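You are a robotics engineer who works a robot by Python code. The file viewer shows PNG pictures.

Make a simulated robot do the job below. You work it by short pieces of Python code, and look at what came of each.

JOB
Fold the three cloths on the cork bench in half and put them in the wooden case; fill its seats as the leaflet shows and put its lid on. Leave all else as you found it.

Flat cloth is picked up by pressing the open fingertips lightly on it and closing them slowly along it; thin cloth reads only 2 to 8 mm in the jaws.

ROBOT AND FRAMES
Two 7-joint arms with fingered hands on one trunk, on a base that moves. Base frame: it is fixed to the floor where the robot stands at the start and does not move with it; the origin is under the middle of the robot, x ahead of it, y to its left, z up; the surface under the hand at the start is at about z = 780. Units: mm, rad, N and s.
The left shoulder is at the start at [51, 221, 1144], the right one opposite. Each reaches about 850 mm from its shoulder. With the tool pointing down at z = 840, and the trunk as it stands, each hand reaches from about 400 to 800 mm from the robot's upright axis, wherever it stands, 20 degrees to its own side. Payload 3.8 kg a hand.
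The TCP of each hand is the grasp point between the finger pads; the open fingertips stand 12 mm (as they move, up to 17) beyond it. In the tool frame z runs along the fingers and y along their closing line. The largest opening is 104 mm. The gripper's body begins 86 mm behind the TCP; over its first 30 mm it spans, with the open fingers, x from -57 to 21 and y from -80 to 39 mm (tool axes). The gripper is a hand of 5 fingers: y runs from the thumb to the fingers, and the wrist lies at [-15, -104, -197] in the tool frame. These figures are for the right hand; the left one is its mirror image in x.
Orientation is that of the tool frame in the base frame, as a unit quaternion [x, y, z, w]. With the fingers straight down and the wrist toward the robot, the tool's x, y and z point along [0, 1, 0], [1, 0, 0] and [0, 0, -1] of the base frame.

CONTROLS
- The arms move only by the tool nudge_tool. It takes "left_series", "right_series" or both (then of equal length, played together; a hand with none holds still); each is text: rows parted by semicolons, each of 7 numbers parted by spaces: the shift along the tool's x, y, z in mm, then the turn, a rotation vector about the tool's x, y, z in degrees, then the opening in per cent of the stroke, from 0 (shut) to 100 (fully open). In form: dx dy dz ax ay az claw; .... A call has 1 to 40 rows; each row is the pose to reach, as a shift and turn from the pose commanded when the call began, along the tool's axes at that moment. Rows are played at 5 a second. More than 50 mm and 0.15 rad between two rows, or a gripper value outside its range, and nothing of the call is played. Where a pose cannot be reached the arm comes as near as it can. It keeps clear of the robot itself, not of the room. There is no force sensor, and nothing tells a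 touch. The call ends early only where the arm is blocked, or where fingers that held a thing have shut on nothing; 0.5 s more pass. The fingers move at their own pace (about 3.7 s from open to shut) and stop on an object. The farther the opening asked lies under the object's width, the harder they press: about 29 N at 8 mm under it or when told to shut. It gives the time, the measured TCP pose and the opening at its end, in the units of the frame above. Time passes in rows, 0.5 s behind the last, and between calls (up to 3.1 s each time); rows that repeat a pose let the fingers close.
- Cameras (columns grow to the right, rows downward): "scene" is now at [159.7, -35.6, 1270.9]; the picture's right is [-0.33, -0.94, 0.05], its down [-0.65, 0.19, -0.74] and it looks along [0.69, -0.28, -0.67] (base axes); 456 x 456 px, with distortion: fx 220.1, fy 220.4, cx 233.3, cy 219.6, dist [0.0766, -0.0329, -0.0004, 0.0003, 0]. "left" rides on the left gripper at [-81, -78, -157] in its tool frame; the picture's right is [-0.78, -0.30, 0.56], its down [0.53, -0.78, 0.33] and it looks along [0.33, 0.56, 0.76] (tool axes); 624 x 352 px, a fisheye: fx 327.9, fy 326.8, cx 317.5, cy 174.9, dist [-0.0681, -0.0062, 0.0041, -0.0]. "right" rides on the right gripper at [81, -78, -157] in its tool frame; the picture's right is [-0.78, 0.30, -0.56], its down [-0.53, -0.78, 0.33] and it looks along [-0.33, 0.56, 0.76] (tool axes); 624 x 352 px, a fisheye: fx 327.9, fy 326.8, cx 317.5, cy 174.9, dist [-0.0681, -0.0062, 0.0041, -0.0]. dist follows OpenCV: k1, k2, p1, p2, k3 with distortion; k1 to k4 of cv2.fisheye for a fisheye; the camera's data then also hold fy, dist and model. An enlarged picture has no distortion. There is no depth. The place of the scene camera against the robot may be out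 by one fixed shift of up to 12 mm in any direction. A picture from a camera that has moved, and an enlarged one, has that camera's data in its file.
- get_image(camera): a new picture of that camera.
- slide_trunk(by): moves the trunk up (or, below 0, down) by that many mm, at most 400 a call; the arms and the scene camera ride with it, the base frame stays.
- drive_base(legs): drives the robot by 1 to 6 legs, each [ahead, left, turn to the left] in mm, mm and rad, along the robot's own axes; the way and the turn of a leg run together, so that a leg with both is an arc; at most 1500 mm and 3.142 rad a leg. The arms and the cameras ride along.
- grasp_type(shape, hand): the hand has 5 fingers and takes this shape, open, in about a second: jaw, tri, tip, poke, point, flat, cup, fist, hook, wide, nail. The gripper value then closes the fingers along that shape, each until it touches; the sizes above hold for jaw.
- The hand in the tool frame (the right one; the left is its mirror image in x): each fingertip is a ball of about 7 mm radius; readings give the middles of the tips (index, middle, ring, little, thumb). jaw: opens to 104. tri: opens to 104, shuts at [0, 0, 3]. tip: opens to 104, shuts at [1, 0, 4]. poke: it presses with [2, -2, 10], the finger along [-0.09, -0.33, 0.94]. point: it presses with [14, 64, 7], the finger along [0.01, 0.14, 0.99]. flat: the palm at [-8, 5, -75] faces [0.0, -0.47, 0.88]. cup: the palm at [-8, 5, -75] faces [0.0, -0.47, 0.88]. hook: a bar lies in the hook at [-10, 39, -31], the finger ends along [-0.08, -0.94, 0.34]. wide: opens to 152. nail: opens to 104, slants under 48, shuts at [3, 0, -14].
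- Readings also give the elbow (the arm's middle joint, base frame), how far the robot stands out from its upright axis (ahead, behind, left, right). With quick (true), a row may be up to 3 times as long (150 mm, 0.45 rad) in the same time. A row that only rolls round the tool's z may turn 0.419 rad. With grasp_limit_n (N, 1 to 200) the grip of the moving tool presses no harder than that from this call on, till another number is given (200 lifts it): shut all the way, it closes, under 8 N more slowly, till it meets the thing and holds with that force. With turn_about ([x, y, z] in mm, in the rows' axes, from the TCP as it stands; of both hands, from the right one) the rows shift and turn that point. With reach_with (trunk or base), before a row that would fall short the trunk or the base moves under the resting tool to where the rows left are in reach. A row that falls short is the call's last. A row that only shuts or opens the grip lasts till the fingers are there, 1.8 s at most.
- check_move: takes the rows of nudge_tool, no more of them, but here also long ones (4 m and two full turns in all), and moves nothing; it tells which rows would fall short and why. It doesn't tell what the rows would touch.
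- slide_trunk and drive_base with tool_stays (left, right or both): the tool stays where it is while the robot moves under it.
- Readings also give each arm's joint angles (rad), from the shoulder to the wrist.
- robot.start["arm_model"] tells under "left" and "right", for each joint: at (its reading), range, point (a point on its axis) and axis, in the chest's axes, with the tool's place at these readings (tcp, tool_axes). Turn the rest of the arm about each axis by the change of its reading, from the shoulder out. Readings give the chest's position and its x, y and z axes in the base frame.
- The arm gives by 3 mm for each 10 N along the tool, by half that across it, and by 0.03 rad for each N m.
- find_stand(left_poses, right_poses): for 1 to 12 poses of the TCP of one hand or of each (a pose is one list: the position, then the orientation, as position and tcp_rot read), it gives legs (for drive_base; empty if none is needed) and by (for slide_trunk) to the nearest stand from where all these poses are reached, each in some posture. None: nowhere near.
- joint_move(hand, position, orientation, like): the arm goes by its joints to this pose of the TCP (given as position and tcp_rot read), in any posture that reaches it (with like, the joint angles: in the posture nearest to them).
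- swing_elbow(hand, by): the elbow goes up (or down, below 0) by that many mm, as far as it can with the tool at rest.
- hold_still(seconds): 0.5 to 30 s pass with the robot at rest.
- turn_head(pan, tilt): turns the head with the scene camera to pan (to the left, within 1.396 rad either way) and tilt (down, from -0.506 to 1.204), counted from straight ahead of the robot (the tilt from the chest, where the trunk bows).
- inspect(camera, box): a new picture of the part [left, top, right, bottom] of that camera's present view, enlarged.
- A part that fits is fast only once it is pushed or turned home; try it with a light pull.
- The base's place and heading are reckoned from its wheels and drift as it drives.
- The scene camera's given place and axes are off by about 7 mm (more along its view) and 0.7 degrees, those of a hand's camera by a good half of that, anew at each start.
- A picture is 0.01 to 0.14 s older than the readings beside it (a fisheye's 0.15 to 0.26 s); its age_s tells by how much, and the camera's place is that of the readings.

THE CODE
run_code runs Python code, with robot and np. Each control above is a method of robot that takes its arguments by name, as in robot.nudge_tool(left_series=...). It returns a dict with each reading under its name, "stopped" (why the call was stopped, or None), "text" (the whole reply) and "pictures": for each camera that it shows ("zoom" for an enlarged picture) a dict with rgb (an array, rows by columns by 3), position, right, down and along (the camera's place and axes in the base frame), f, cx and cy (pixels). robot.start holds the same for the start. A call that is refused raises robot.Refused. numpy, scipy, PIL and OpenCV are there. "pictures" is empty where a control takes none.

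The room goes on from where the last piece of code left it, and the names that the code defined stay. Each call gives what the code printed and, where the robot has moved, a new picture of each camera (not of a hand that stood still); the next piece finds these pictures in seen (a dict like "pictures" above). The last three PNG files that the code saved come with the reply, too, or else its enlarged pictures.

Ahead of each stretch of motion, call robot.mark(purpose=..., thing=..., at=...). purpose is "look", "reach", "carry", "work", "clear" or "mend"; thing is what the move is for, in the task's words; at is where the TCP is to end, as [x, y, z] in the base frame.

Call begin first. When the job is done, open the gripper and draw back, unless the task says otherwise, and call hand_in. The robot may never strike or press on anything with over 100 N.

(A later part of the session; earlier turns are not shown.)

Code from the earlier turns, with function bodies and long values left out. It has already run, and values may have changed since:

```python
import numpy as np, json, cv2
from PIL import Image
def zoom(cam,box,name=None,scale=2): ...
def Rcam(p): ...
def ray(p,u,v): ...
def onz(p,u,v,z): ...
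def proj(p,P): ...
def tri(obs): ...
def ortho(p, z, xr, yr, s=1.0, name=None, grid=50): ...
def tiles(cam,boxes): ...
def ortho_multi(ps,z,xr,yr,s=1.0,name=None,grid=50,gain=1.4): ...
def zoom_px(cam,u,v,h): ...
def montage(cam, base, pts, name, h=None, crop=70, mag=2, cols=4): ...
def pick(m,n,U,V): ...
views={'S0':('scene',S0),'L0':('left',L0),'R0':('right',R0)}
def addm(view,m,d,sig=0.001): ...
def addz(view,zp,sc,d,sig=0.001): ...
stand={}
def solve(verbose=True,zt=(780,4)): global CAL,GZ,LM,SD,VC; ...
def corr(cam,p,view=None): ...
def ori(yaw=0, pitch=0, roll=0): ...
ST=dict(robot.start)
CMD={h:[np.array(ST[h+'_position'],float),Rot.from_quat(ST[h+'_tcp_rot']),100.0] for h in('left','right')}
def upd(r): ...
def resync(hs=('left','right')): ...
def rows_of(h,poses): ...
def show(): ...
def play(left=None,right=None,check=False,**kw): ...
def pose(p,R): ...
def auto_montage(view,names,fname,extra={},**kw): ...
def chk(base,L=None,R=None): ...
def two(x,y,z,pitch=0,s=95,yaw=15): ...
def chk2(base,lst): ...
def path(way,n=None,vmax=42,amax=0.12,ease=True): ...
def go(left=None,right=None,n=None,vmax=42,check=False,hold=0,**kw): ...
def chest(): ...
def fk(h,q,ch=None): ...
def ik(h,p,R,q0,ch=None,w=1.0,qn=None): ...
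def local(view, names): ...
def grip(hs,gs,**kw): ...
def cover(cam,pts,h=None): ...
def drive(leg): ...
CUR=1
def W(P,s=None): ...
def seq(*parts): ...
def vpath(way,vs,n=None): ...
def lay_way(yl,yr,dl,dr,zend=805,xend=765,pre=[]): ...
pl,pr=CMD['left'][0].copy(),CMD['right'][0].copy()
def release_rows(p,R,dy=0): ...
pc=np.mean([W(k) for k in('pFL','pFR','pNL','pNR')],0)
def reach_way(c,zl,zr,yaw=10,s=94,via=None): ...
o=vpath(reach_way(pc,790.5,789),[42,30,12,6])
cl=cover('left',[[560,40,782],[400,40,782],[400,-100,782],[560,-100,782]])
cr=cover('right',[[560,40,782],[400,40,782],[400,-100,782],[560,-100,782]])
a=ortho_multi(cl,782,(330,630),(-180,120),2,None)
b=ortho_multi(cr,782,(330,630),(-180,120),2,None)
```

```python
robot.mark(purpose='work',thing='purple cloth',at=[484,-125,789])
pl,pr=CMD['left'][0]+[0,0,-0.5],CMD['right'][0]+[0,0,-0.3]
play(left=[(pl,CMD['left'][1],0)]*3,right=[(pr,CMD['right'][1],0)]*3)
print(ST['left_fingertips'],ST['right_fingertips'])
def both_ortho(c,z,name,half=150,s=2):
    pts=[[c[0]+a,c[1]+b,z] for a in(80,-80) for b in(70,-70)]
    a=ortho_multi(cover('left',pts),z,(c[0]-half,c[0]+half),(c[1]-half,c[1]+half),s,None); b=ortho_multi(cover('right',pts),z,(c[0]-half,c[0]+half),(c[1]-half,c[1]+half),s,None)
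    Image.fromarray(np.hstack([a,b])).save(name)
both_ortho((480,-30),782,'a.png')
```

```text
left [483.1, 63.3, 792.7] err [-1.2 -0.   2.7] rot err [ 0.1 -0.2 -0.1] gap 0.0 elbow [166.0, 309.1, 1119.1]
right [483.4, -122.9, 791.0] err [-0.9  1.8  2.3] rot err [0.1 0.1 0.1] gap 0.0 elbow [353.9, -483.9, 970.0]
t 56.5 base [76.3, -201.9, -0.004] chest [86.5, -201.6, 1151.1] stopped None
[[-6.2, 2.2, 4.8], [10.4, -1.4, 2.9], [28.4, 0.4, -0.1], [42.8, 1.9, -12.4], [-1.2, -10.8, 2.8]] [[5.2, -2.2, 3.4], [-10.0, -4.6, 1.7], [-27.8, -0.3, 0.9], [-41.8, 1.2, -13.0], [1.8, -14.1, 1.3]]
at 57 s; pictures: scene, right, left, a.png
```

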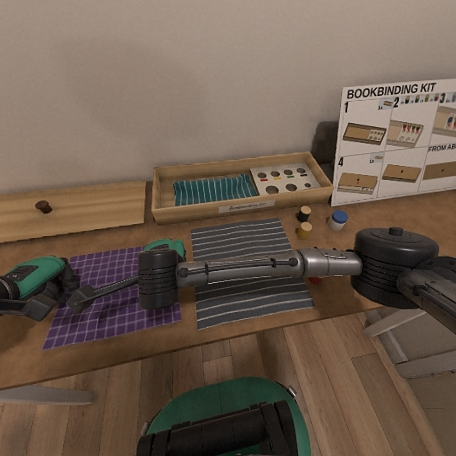

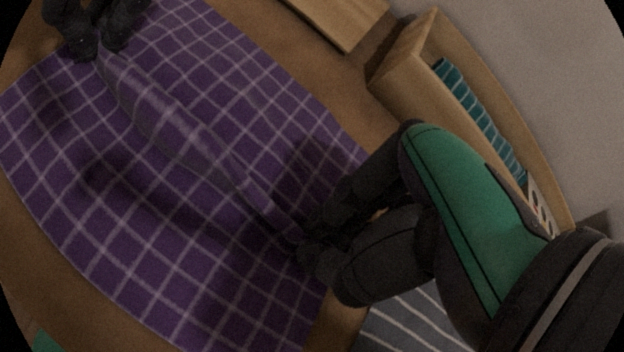

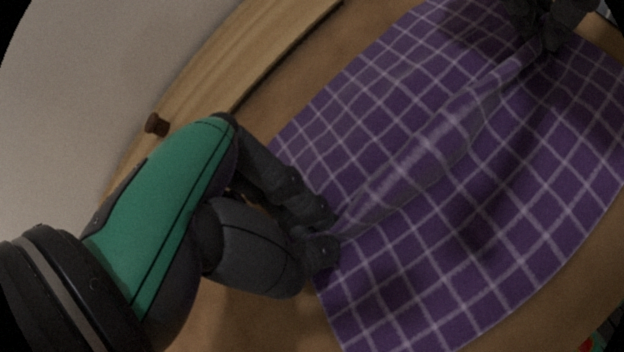

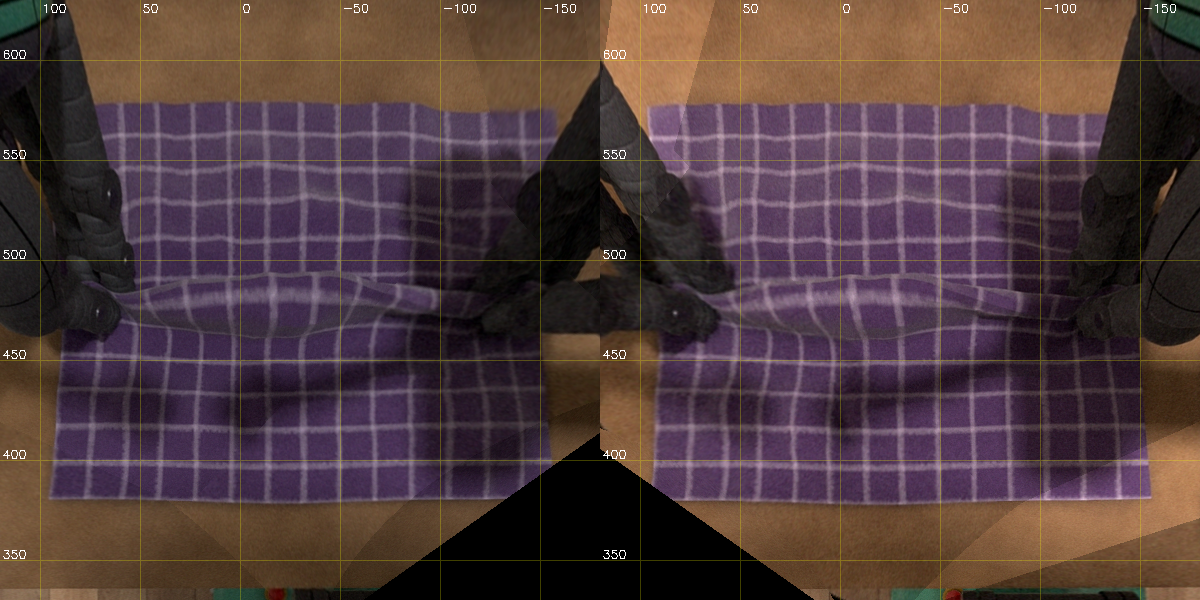

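```python
robot.mark(purpose='work',thing='purple cloth',at=[540,-140,945])
yl,yr=CMD['left'][0][1],CMD['right'][0][1]
w=dict(left=[([485,yl,815],ori(-10),0),([502,yl,885],ori(-10),0),([545,yl-20,945],ori(-10),0)],
       right=[([485,yr,815],ori(10),0),([502,yr,885],ori(10),0),([545,yr-20,945],ori(10),0)])
play(**vpath(w,[12,20,25]))
print(ST['left_fingertips'],ST['right_fingertips'])
```

```text
left [543.5, 43.8, 946.2] err [-1.5  0.5  1.2] rot err [ 0.1 -0.1 -0.1] gap 0.0 elbow [204.0, 302.0, 1128.8]
right [544.2, -143.9, 946.0] err [-0.8  0.8  1. ] rot err [ 0.  -0.2  0.1] gap 0.0 elbow [391.0, -483.1, 1034.0]
t 59.2 base [76.3, -201.9, -0.004] chest [87.8, -201.3, 1150.2] stopped None
[[-6.2, 2.2, 4.8], [10.4, -1.4, 2.9], [28.4, 0.4, -0.1], [42.8, 1.9, -12.4], [-1.2, -10.8, 2.8]] [[6.0, -1.8, 3.2], [-10.0, -4.6, 1.7], [-27.8, -0.3, 0.9], [-41.8, 1.2, -13.0], [2.9, -12.7, 1.2]]
at 59 s; pictures: scene, right, left
```

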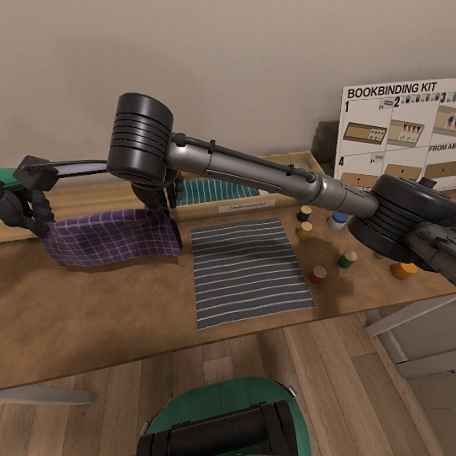

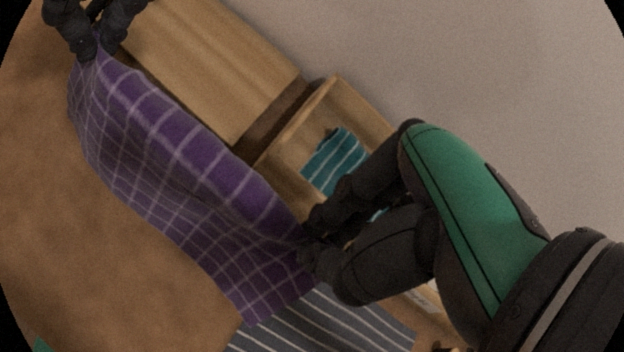

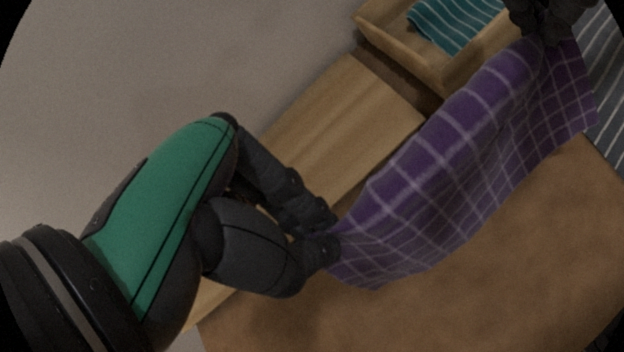

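```python
def lay2(yl,yr,dl,dr,key,yaw=10):
    return dict(left=[([x-dl,yl,z],ori(-yaw,pt),0) for x,z,pt in key],right=[([x-dr,yr,z],ori(yaw,pt),0) for x,z,pt in key])
key=[(588,938,0),(650,915,0),(692,888,3),(726,860,6),(752,839,9),(763,824,10)]
o=vpath(lay2(-172,-361,-5,-6,key),[36,22,17,14,12,9]); print(len(o['left']))
r=robot.check_move(left_series=rows_of('left',o['left']),right_series=rows_of('right',o['right'])); print(r['text'])
if 'every row is in reach' in r['text']:
    robot.mark(purpose='carry',thing='purple cloth',at=[769,-361,824])
    play(**o)
    zR=corr('right',zoom('right',[30,0,380,350],'a.png',1.5))
    zL=corr('left',zoom('left',[260,0,610,350],'b.png',1.5))
```

```text
24
every row is in reach
left fingertips at the last pose, as now bent (base frame): [[769.0, -177.0, 821.0], [769.0, -161.0, 820.0], [772.0, -143.0, 824.0], [775.0, -129.0, 836.0], [757.0, -170.0, 820.0]]
right fingertips at the last pose, as now bent (base frame): [[768.0, -354.0, 821.0], [767.0, -370.0, 822.0], [773.0, -387.0, 823.0], [776.0, -401.0, 837.0], [756.0, -360.0, 821.0]]
left [767.4, -171.8, 824.2] err [-0.6  0.2  0.2] rot err [-0.   0.1 -0. ] gap 0.0 elbow [395.1, 88.0, 1046.1]
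right [768.9, -359.5, 823.9] err [-0.1  1.5 -0.1] rot err [-0.2  0.2  0.1] gap 0.0 elbow [348.9, -557.0, 1008.2]
t 64.9 base [76.3, -201.9, -0.004] chest [87.9, -201.5, 1150.3] stopped None
at 65 s; pictures: scene, right, left, a.png, b.png
```

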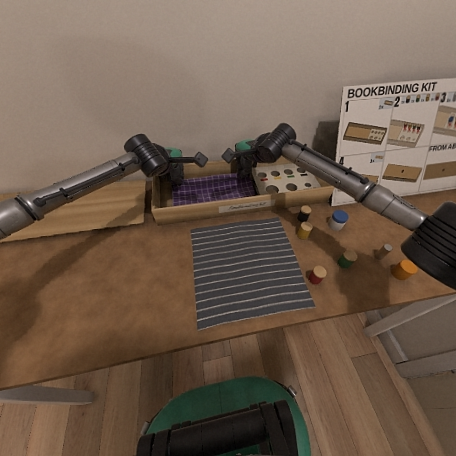

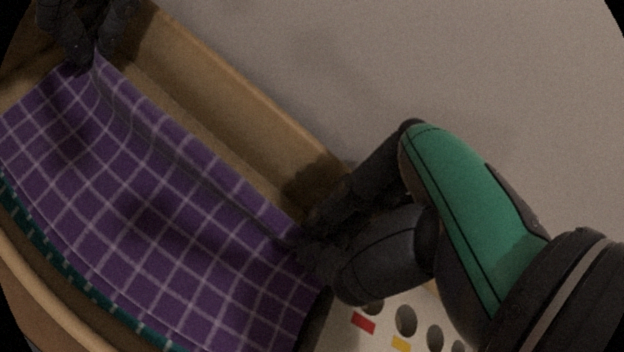

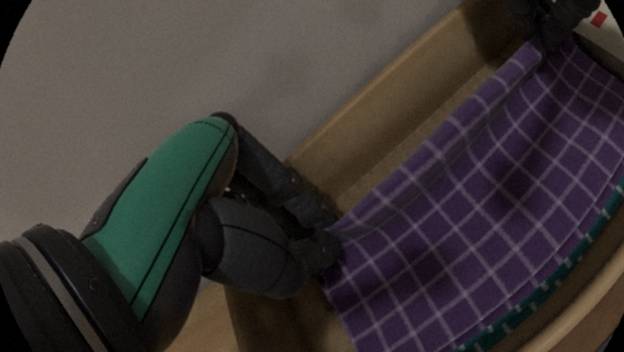

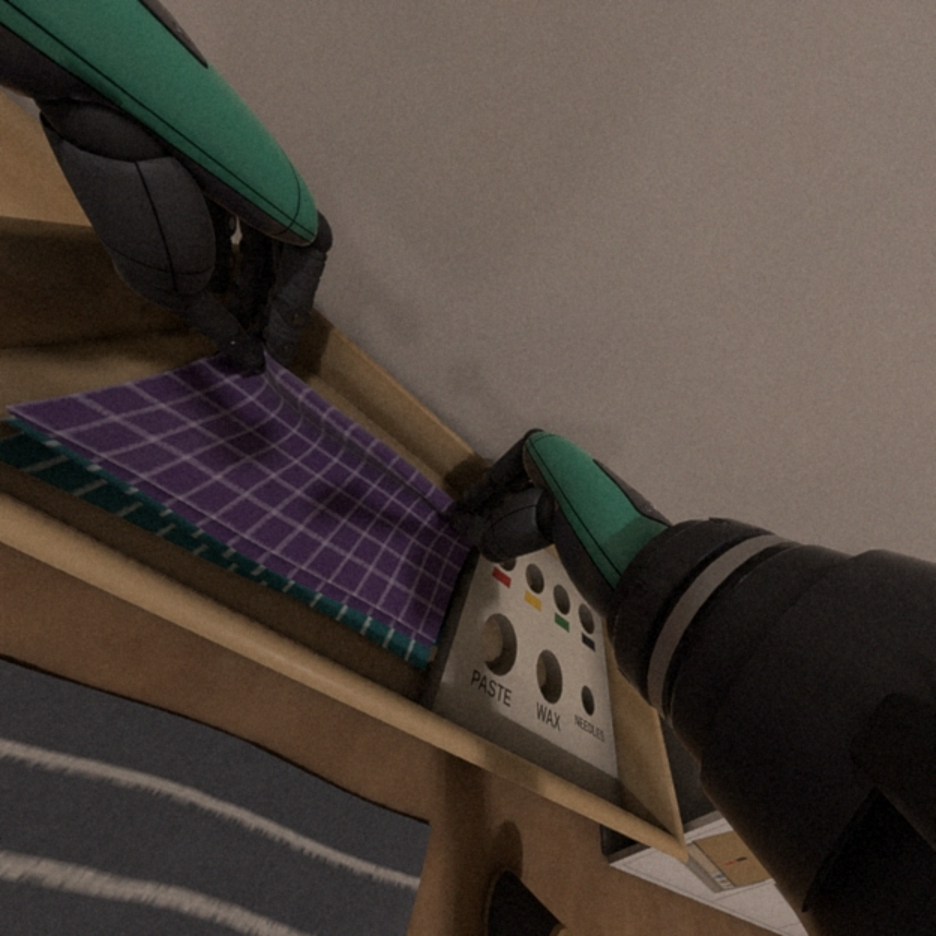

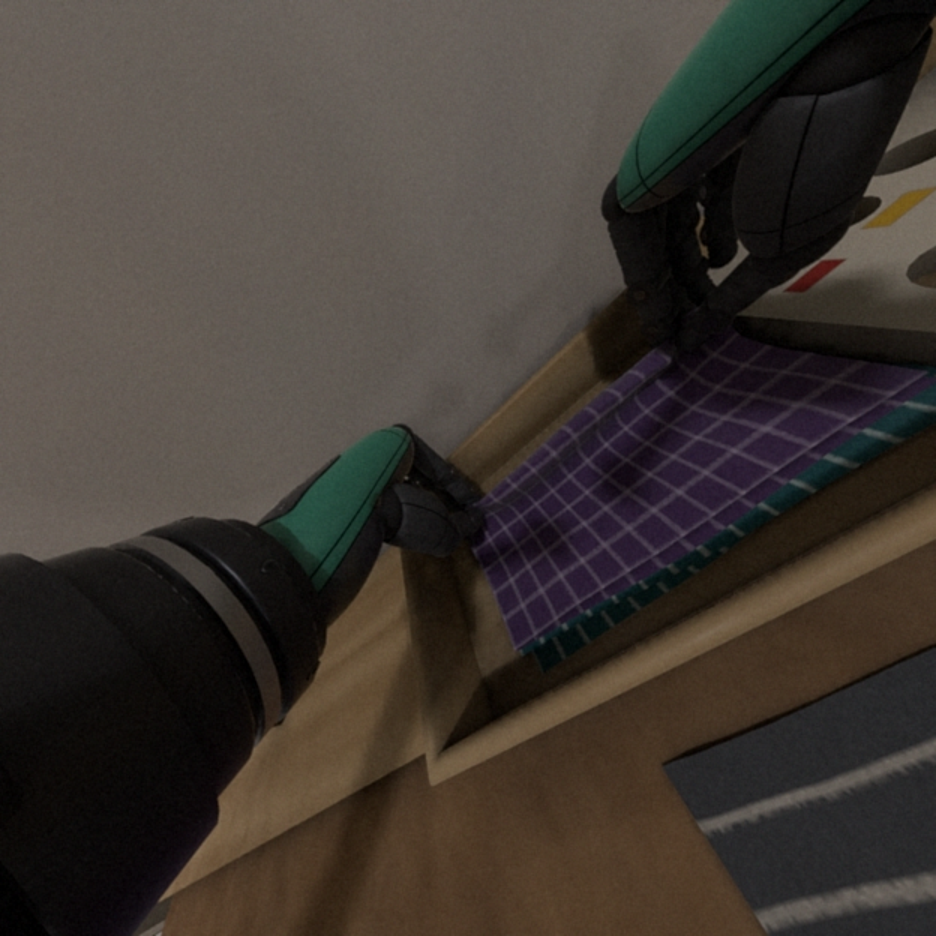

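```python
robot.mark(purpose='clear',thing='purple cloth',at=[745,-361,895])
pl,pr=CMD['left'][0].copy(),CMD['right'][0].copy()
def release_rows(p,R):
    return [(p+[0,0,0],R,12),(p+[-1,0,1],R,24),(p+[-2,0,4],R,26),(p+[-2,0,12],R,26),(p+[-3,0,26],R,28),(p+[-5,0,43],R,34),(p+[-11,0,58],R,42),(p+[-20,0,68],R,50),(p+[-28,0,72],R,56)]
play(left=release_rows(pl,CMD['left'][1]),right=release_rows(pr,CMD['right'][1]))
def case_ortho(z,name='a.png'):
    cl=cover('left',[[700,-180,795],[700,-330,795]]); cr=cover('right',[[700,-180,795],[700,-330,795]])
    a=ortho_multi(cl,z,(620,830),(-430,-90),2.6,None); b=ortho_multi(cr,z,(620,830),(-430,-90),2.6,None)
    Image.fromarray(np.vstack([a,b])).save(name)
case_ortho(796)
zS=corr('scene',zoom('scene',[140,140,280,240],'c.png',2))
gc=np.mean([W(k) for k in('gFL','gFR','gNL','gNR')],0); print(gc)
o=vpath(reach_way(gc,790.3,789),[42,30,12,6])
print([a[0].round().tolist() for a in o['right']])
r=robot.check_move(left_series=rows_of('left',o['left']),right_series=rows_of('right',o['right'])); print(r['text'])
print(chk2(ST['robot x, y, heading'][:2],[(530,-311,860,0,94,10),(484,-311,790,0,94,10),(488,-311,815,0,94,10),(520,-305,880,0,94,10),(585,-267,935,0,94,10)]))
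```

```text
left [738.8, -171.3, 896.4] err [-1.2  0.7  0.4] rot err [-0. -0. -0.] gap 56.2 elbow [393.0, 118.9, 1072.0]
right [740.6, -359.4, 896.2] err [-0.4  1.6  0.2] rot err [-0.2  0.2 -0.1] gap 56.0 elbow [341.0, -585.0, 1030.0]
t 67.8 base [76.3, -201.9, -0.004] chest [87.4, -201.3, 1151.2] stopped None
[ 482.6 -311.   781.7]
[[726.0, -364.0, 896.0], [692.0, -371.0, 894.0], [647.0, -379.0, 890.0], [608.0, -387.0, 883.0], [573.0, -393.0, 874.0], [543.0, -398.0, 864.0], [516.0, -401.0, 851.0], [492.0, -404.0, 829.0], [485.0, -405.0, 811.0], [485.0, -405.0, 800.0], [485.0, -405.0, 793.0], [485.0, -405.0, 790.0], [485.0, -405.0, 789.0]]
every row is in reach
left fingertips at the last pose, as now bent (base frame): [[518.0, -228.0, 787.0], [521.0, -211.0, 787.0], [524.0, -195.0, 791.0], [530.0, -180.0, 803.0], [447.0, -210.0, 787.0]]
right fingertips at the last pose, as now bent (base frame): [[519.0, -392.0, 785.0], [522.0, -409.0, 785.0], [526.0, -425.0, 788.0], [531.0, -440.0, 801.0], [448.0, -411.0, 786.0]]
every row is in reach
at 68 s; pictures: scene, right, left, a.png, c.png
```

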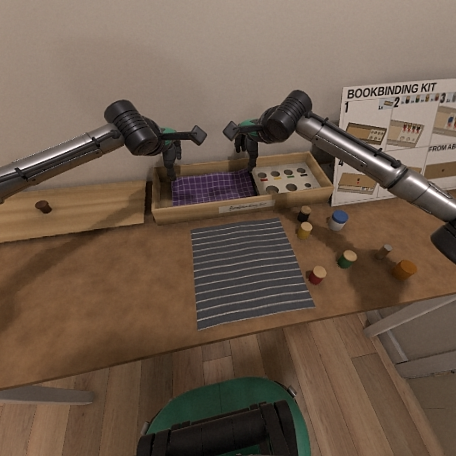

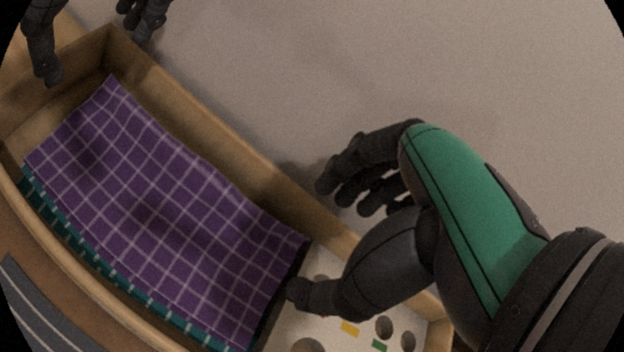

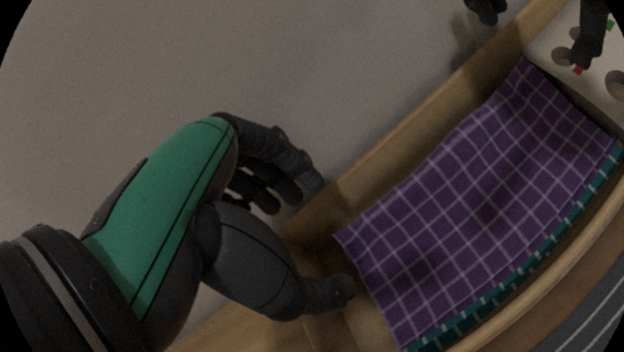

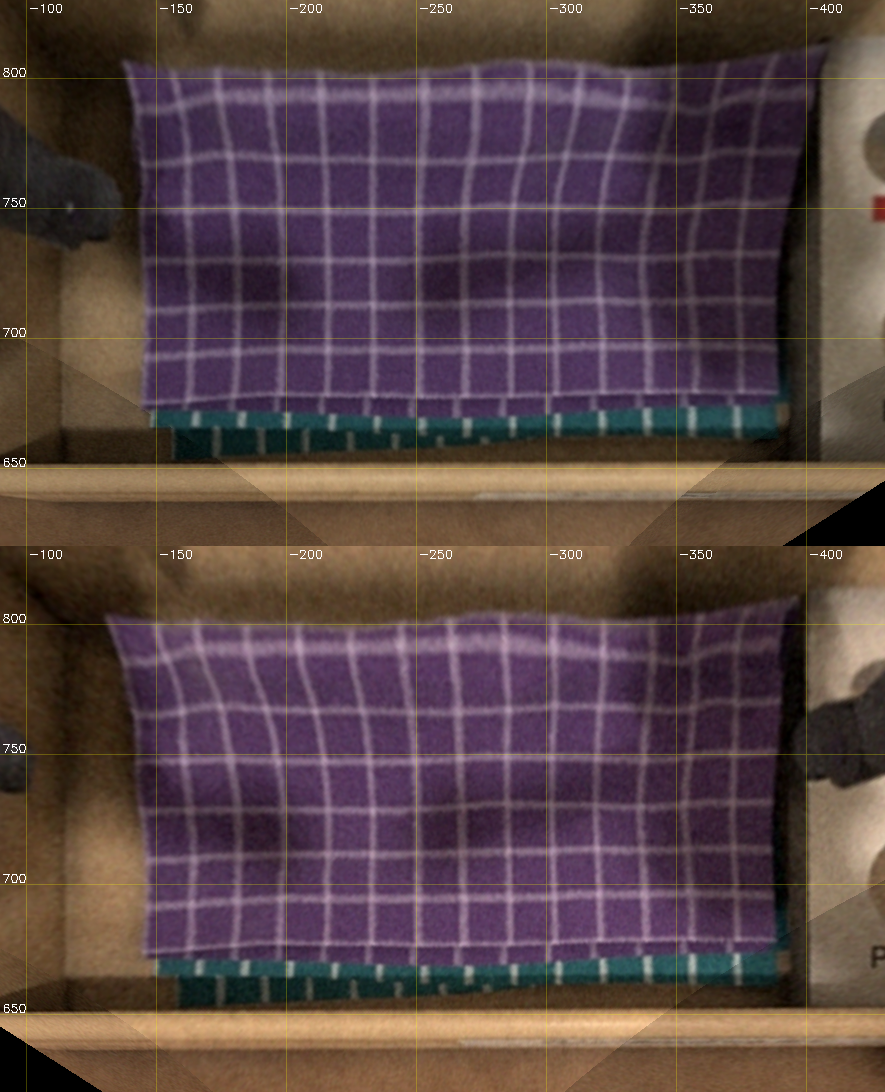

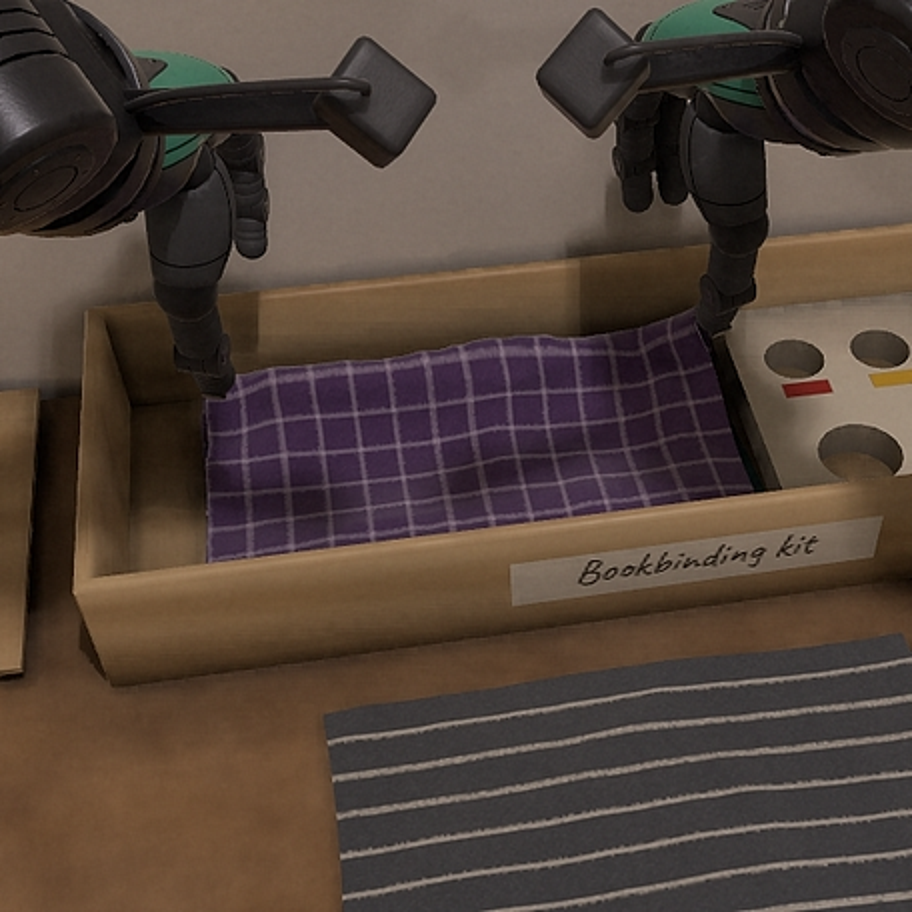

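```python
robot.mark(purpose='reach',thing='grey cloth',at=[485,-405,789])
play(**o)
print(ST['left_fingertips'],ST['right_fingertips'])
both_ortho((480,-311),782,'a.png')
```

```text
left [483.8, -216.6, 792.7] err [-0.8  0.4  2.4] rot err [-0. -0.  0.] gap 57.6 elbow [353.9, 144.1, 1007.1]
right [484.9, -403.8, 791.2] err [0.3 1.2 2.2] rot err [ 0.1  0.1 -0. ] gap 56.6 elbow [192.1, -695.0, 1060.0]
t 70.6 base [76.3, -201.9, -0.004] chest [86.5, -201.3, 1151.3] stopped None
[[-5.9, 35.3, 3.6], [11.4, 35.6, 4.0], [28.1, 36.7, -0.2], [43.1, 38.8, -12.3], [-0.4, -37.4, 1.7]] [[5.8, 35.5, 3.3], [-11.1, 35.8, 4.1], [-27.8, 37.1, 1.0], [-42.5, 38.9, -11.3], [-1.1, -36.4, 3.5]]
at 71 s; pictures: scene, right, left, a.png
```

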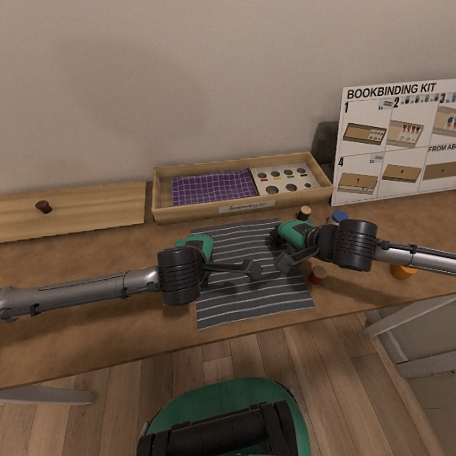

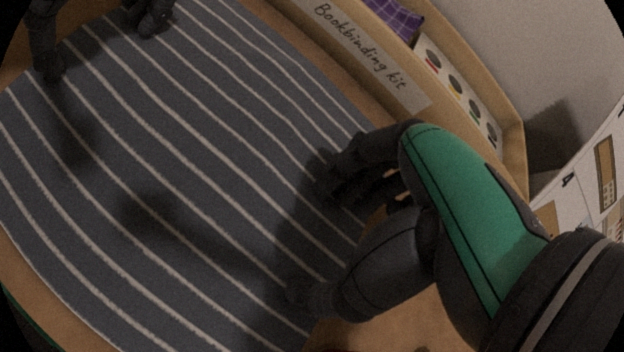

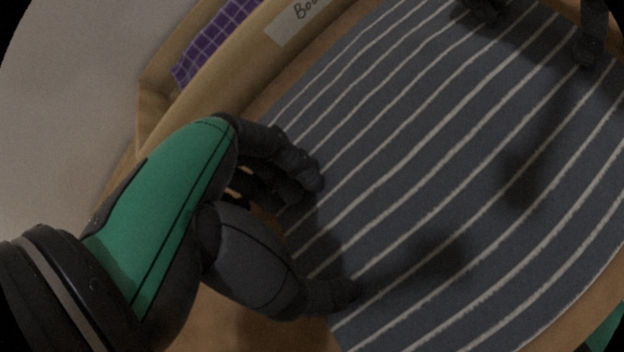

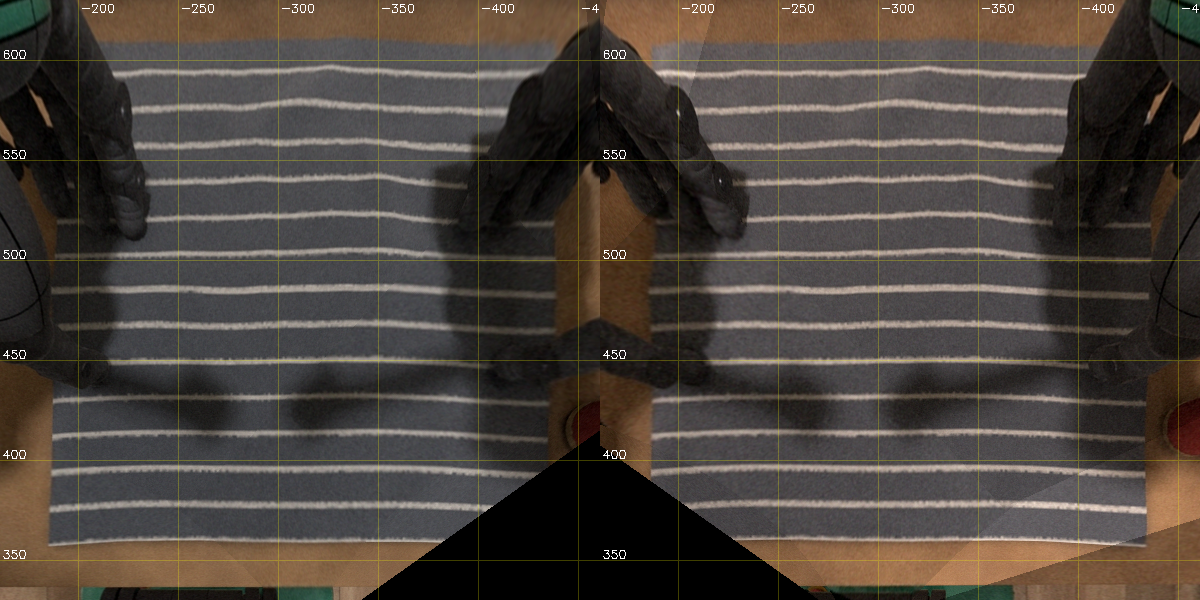

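```python
robot.mark(purpose='work',thing='grey cloth',at=[485,-405,789])
pl,pr=CMD['left'][0]+[0,0,-0.2],CMD['right'][0]+[0,0,-0.3]
play(left=[(pl,CMD['left'][1],0)]*3,right=[(pr,CMD['right'][1],0)]*3)
print(ST['left_fingertips'],ST['right_fingertips'])
both_ortho((480,-311),782,'a.png')
```

```text
left [483.1, -216.9, 792.9] err [-1.5  0.1  2.8] rot err [-0. -0.  0.] gap 0.8 elbow [353.9, 144.1, 1007.1]
right [484.1, -403.4, 790.4] err [-0.5  1.6  1.7] rot err [ 0.1 -0.1 -0. ] gap 0.0 elbow [192.2, -696.0, 1060.2]
t 74.3 base [76.3, -201.9, -0.004] chest [86.4, -201.5, 1151.1] stopped None
[[-6.4, 11.2, 3.2], [12.1, 0.2, 4.3], [28.2, 1.2, 1.3], [43.1, 4.2, -11.9], [-2.2, -1.4, 0.0]] [[6.0, -0.9, 3.5], [-10.5, -4.0, 2.4], [-28.0, -0.5, -0.4], [-43.3, 2.5, -13.0], [-0.4, -12.7, 0.6]]
at 74 s; pictures: scene, right, left, a.png
```

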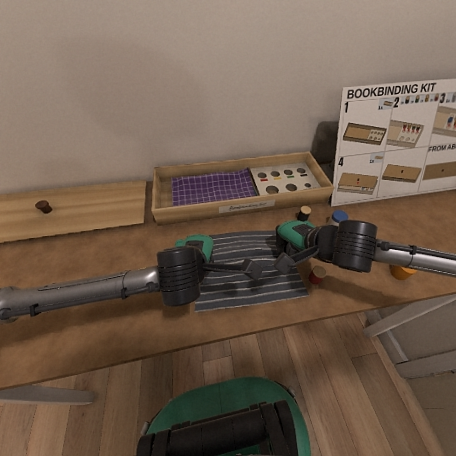

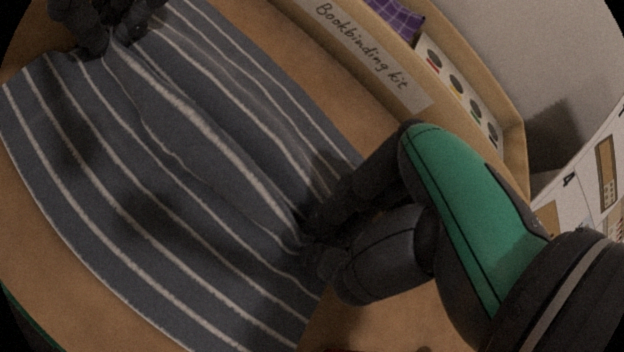

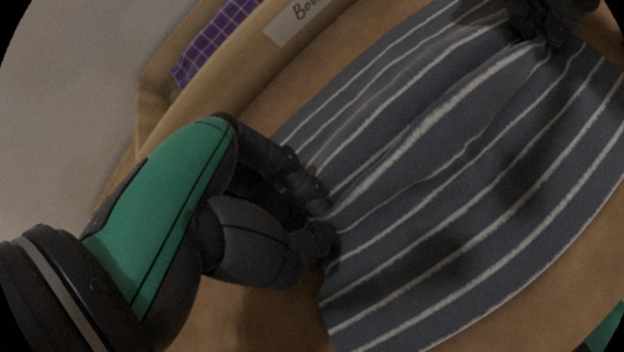

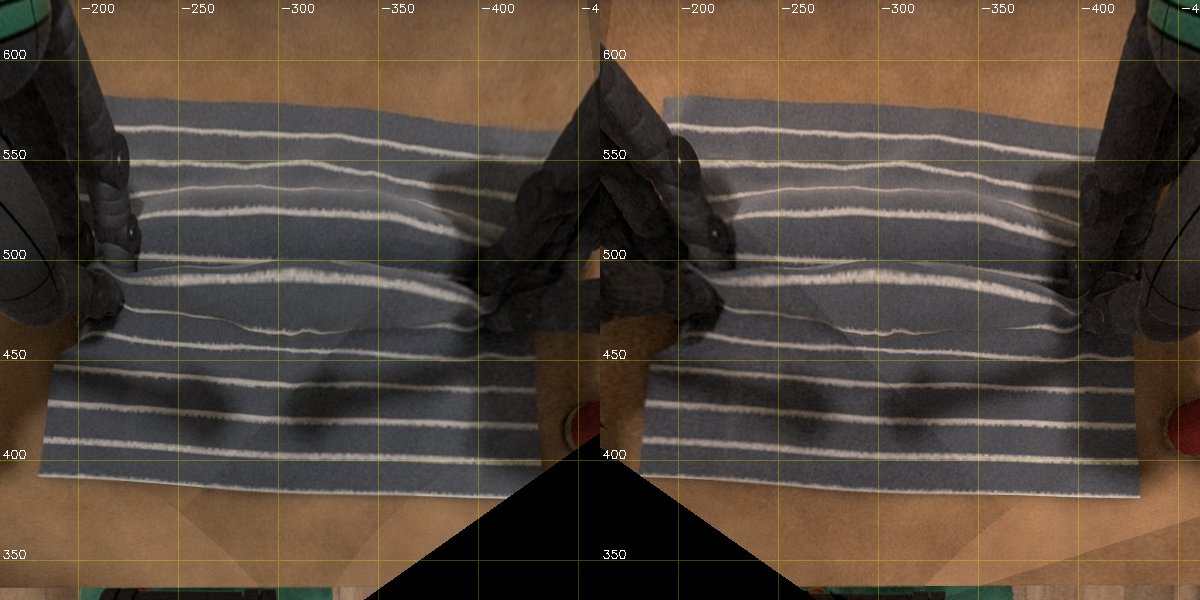

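```python
robot.mark(purpose='work',thing='grey cloth',at=[580,-362,938])
yl,yr=CMD['left'][0][1],CMD['right'][0][1]
w=dict(left=[([486,yl,815],ori(-10),0),([511,yl+10,882],ori(-10),0),([570,-172,938],ori(-10),0)],
       right=[([488,yr,815],ori(10),0),([520,yr+10,882],ori(10),0),([581,-361,938],ori(10),0)])
play(**vpath(w,[12,20,25]))
print(ST['left_fingertips'],ST['right_fingertips'])
zS=corr('scene',zoom('scene',[150,130,310,290],'c.png',2))
```

```text
left [568.7, -171.0, 938.5] err [-1.3  1.   0.5] rot err [0.1 0.2 0. ] gap 0.5 elbow [368.9, 170.0, 1076.1]
right [581.0, -359.6, 938.0] err [0.  1.4 0. ] rot err [ 0.1 -0.1 -0. ] gap 0.0 elbow [289.0, -648.0, 1052.0]
t 77.1 base [76.3, -201.9, -0.004] chest [87.5, -201.2, 1151.4] stopped None
[[-6.4, 11.2, 3.2], [11.4, 2.1, 3.7], [28.2, 1.2, 1.3], [42.2, 3.1, -12.3], [-2.3, -1.3, 1.6]] [[6.0, -0.9, 3.5], [-10.5, -4.0, 2.4], [-28.0, -0.5, -0.4], [-43.3, 2.5, -13.0], [-0.7, -11.5, 1.5]]
at 77 s; pictures: scene, right, left, c.png
```

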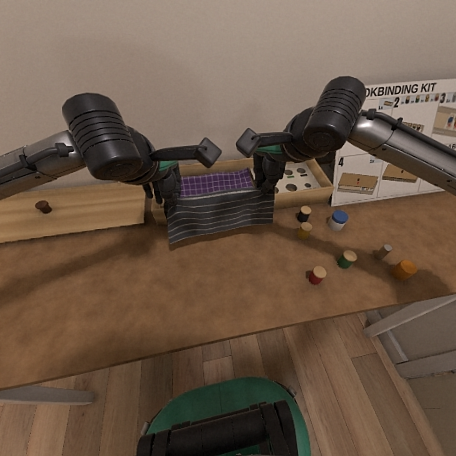

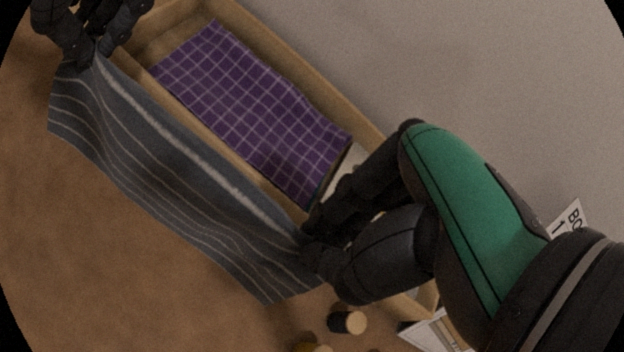

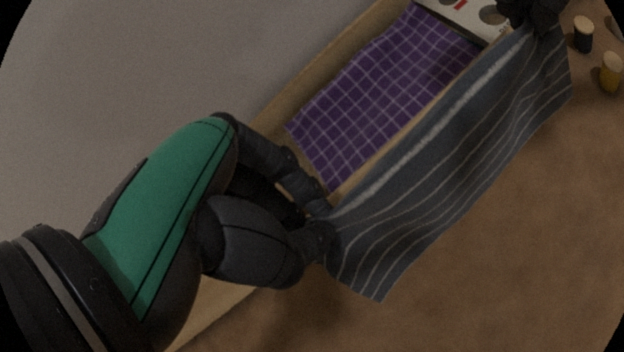

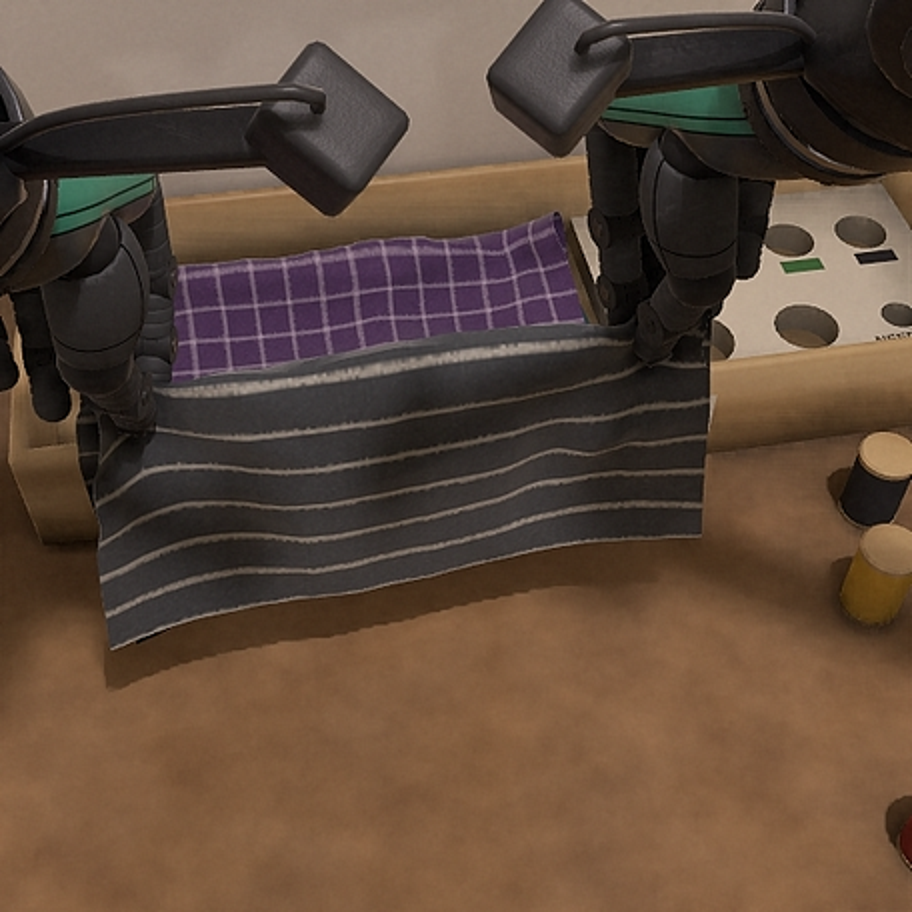

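```python
key=[(650,915,0),(692,890,3),(724,865,6),(749,845,9),(759,829,10)]
o=vpath(lay2(-172,-361,5,-6,key),[22,17,14,12,9]); print(len(o['left']))
robot.mark(purpose='carry',thing='grey cloth',at=[765,-361,829])
play(**o)
zR=corr('right',zoom('right',[20,40,330,350],'a.png',1.5))
zL=corr('left',zoom('left',[300,40,610,350],'b.png',1.5))
```

```text
17
left [752.9, -171.4, 829.2] err [-1.1  0.6  0.2] rot err [ 0.2 -0.  -0.3] gap 0.5 elbow [389.0, 98.8, 1038.1]
right [764.8, -359.3, 828.8] err [-0.2  1.7 -0.2] rot err [-0.2 -0.   0.2] gap 0.0 elbow [345.9, -561.0, 1009.0]
t 81.5 base [76.3, -201.9, -0.004] chest [87.5, -201.6, 1150.4] stopped None
at 81 s; pictures: scene, right, left, a.png, b.png
```

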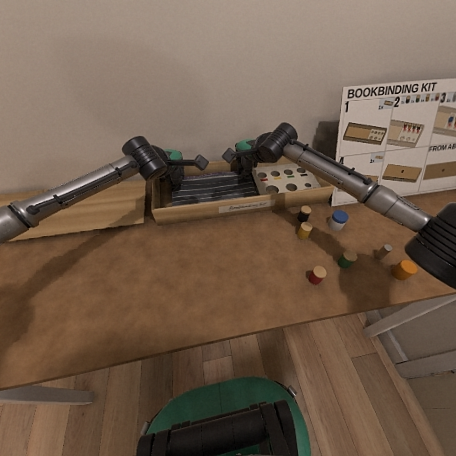

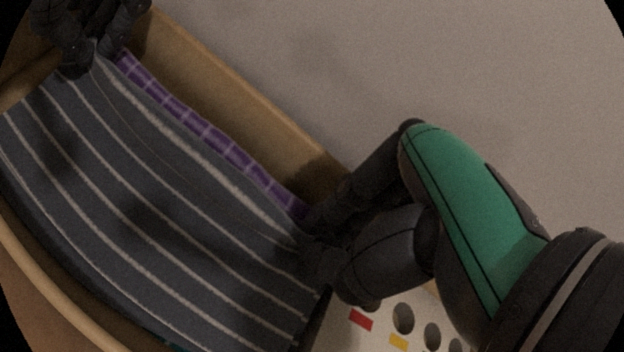

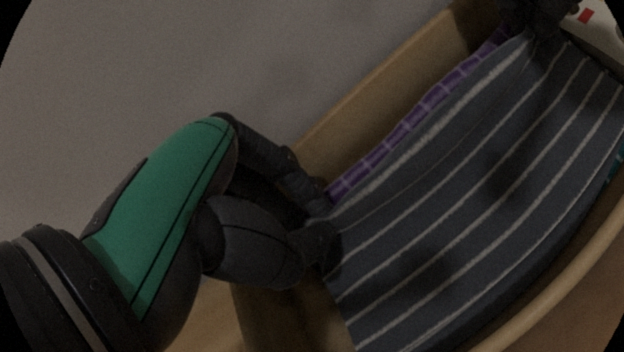

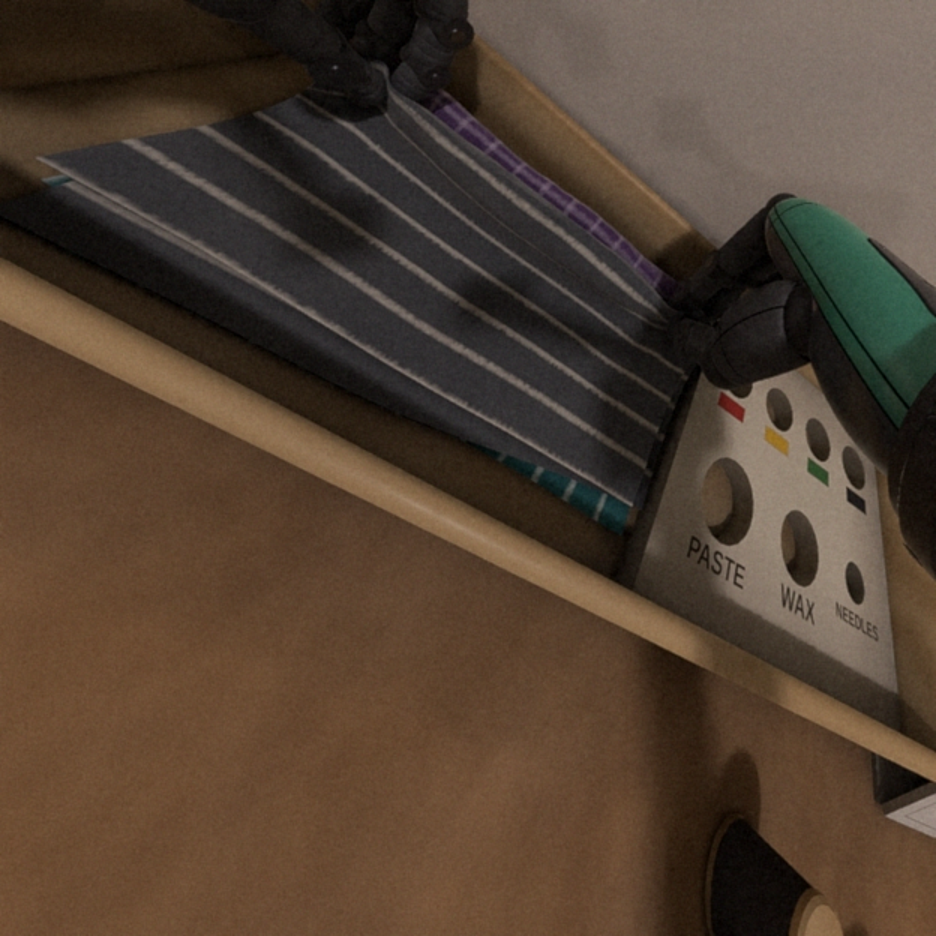

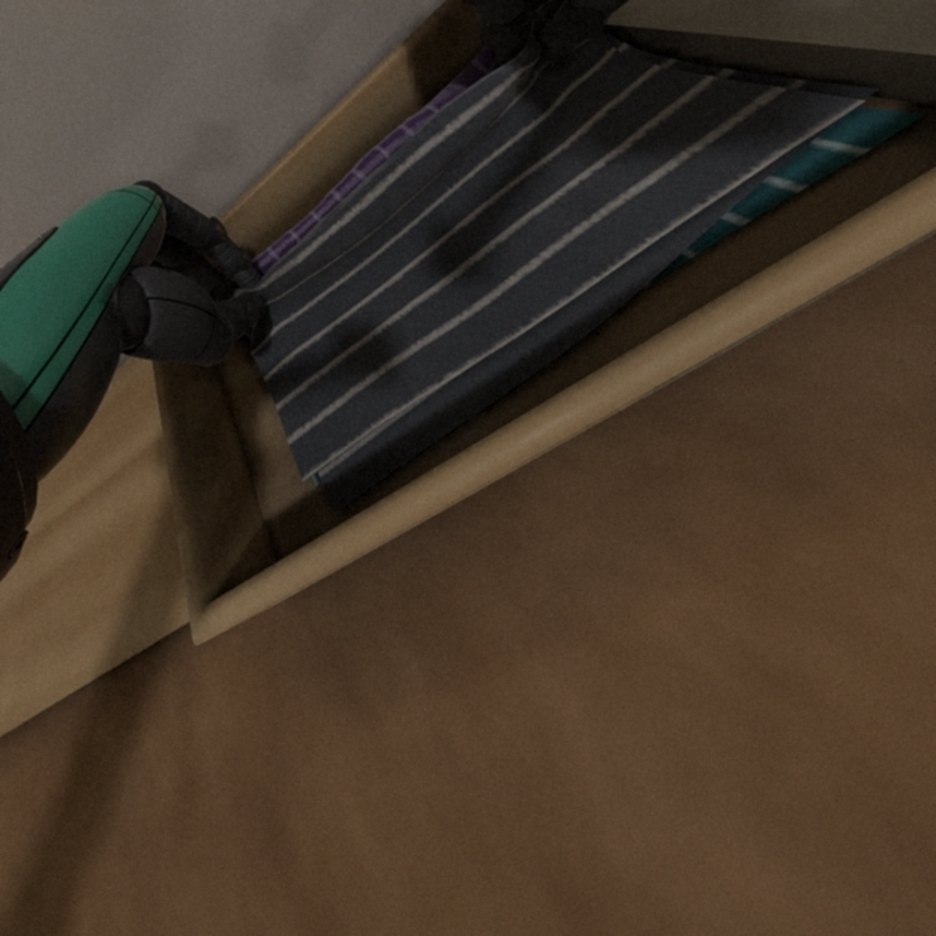

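```python
def newview(name,cam):
    views[name]=(cam,robot.get_image(camera=cam)['pictures'][cam]); stand[name]=CUR; return views[name][1]
newview('R4','right'); zR4=zoom('right',[325,245,480,352],'b.png',1.5)
robot.mark(purpose='clear',thing='grey cloth',at=[737,-361,901])
pl,pr=CMD['left'][0].copy(),CMD['right'][0].copy()
play(left=release_rows(pl,CMD['left'][1]),right=release_rows(pr,CMD['right'][1]))
case_ortho(800)
zS=corr('scene',zoom('scene',[140,140,280,240],'c.png',2))
```

```text
left [725.4, -171.5, 901.5] err [-0.6  0.5  0.5] rot err [ 0.1 -0.2 -0.2] gap 56.8 elbow [387.9, 125.9, 1065.0]
right [737.3, -359.6, 900.5] err [ 0.3  1.4 -0.5] rot err [-0.1 -0.   0.1] gap 56.2 elbow [340.0, -587.9, 1031.2]
t 84.4 base [76.3, -201.9, -0.004] chest [87.3, -201.6, 1150.9] stopped None
at 84 s; pictures: scene, right, left, b.png, a.png, c.png
```

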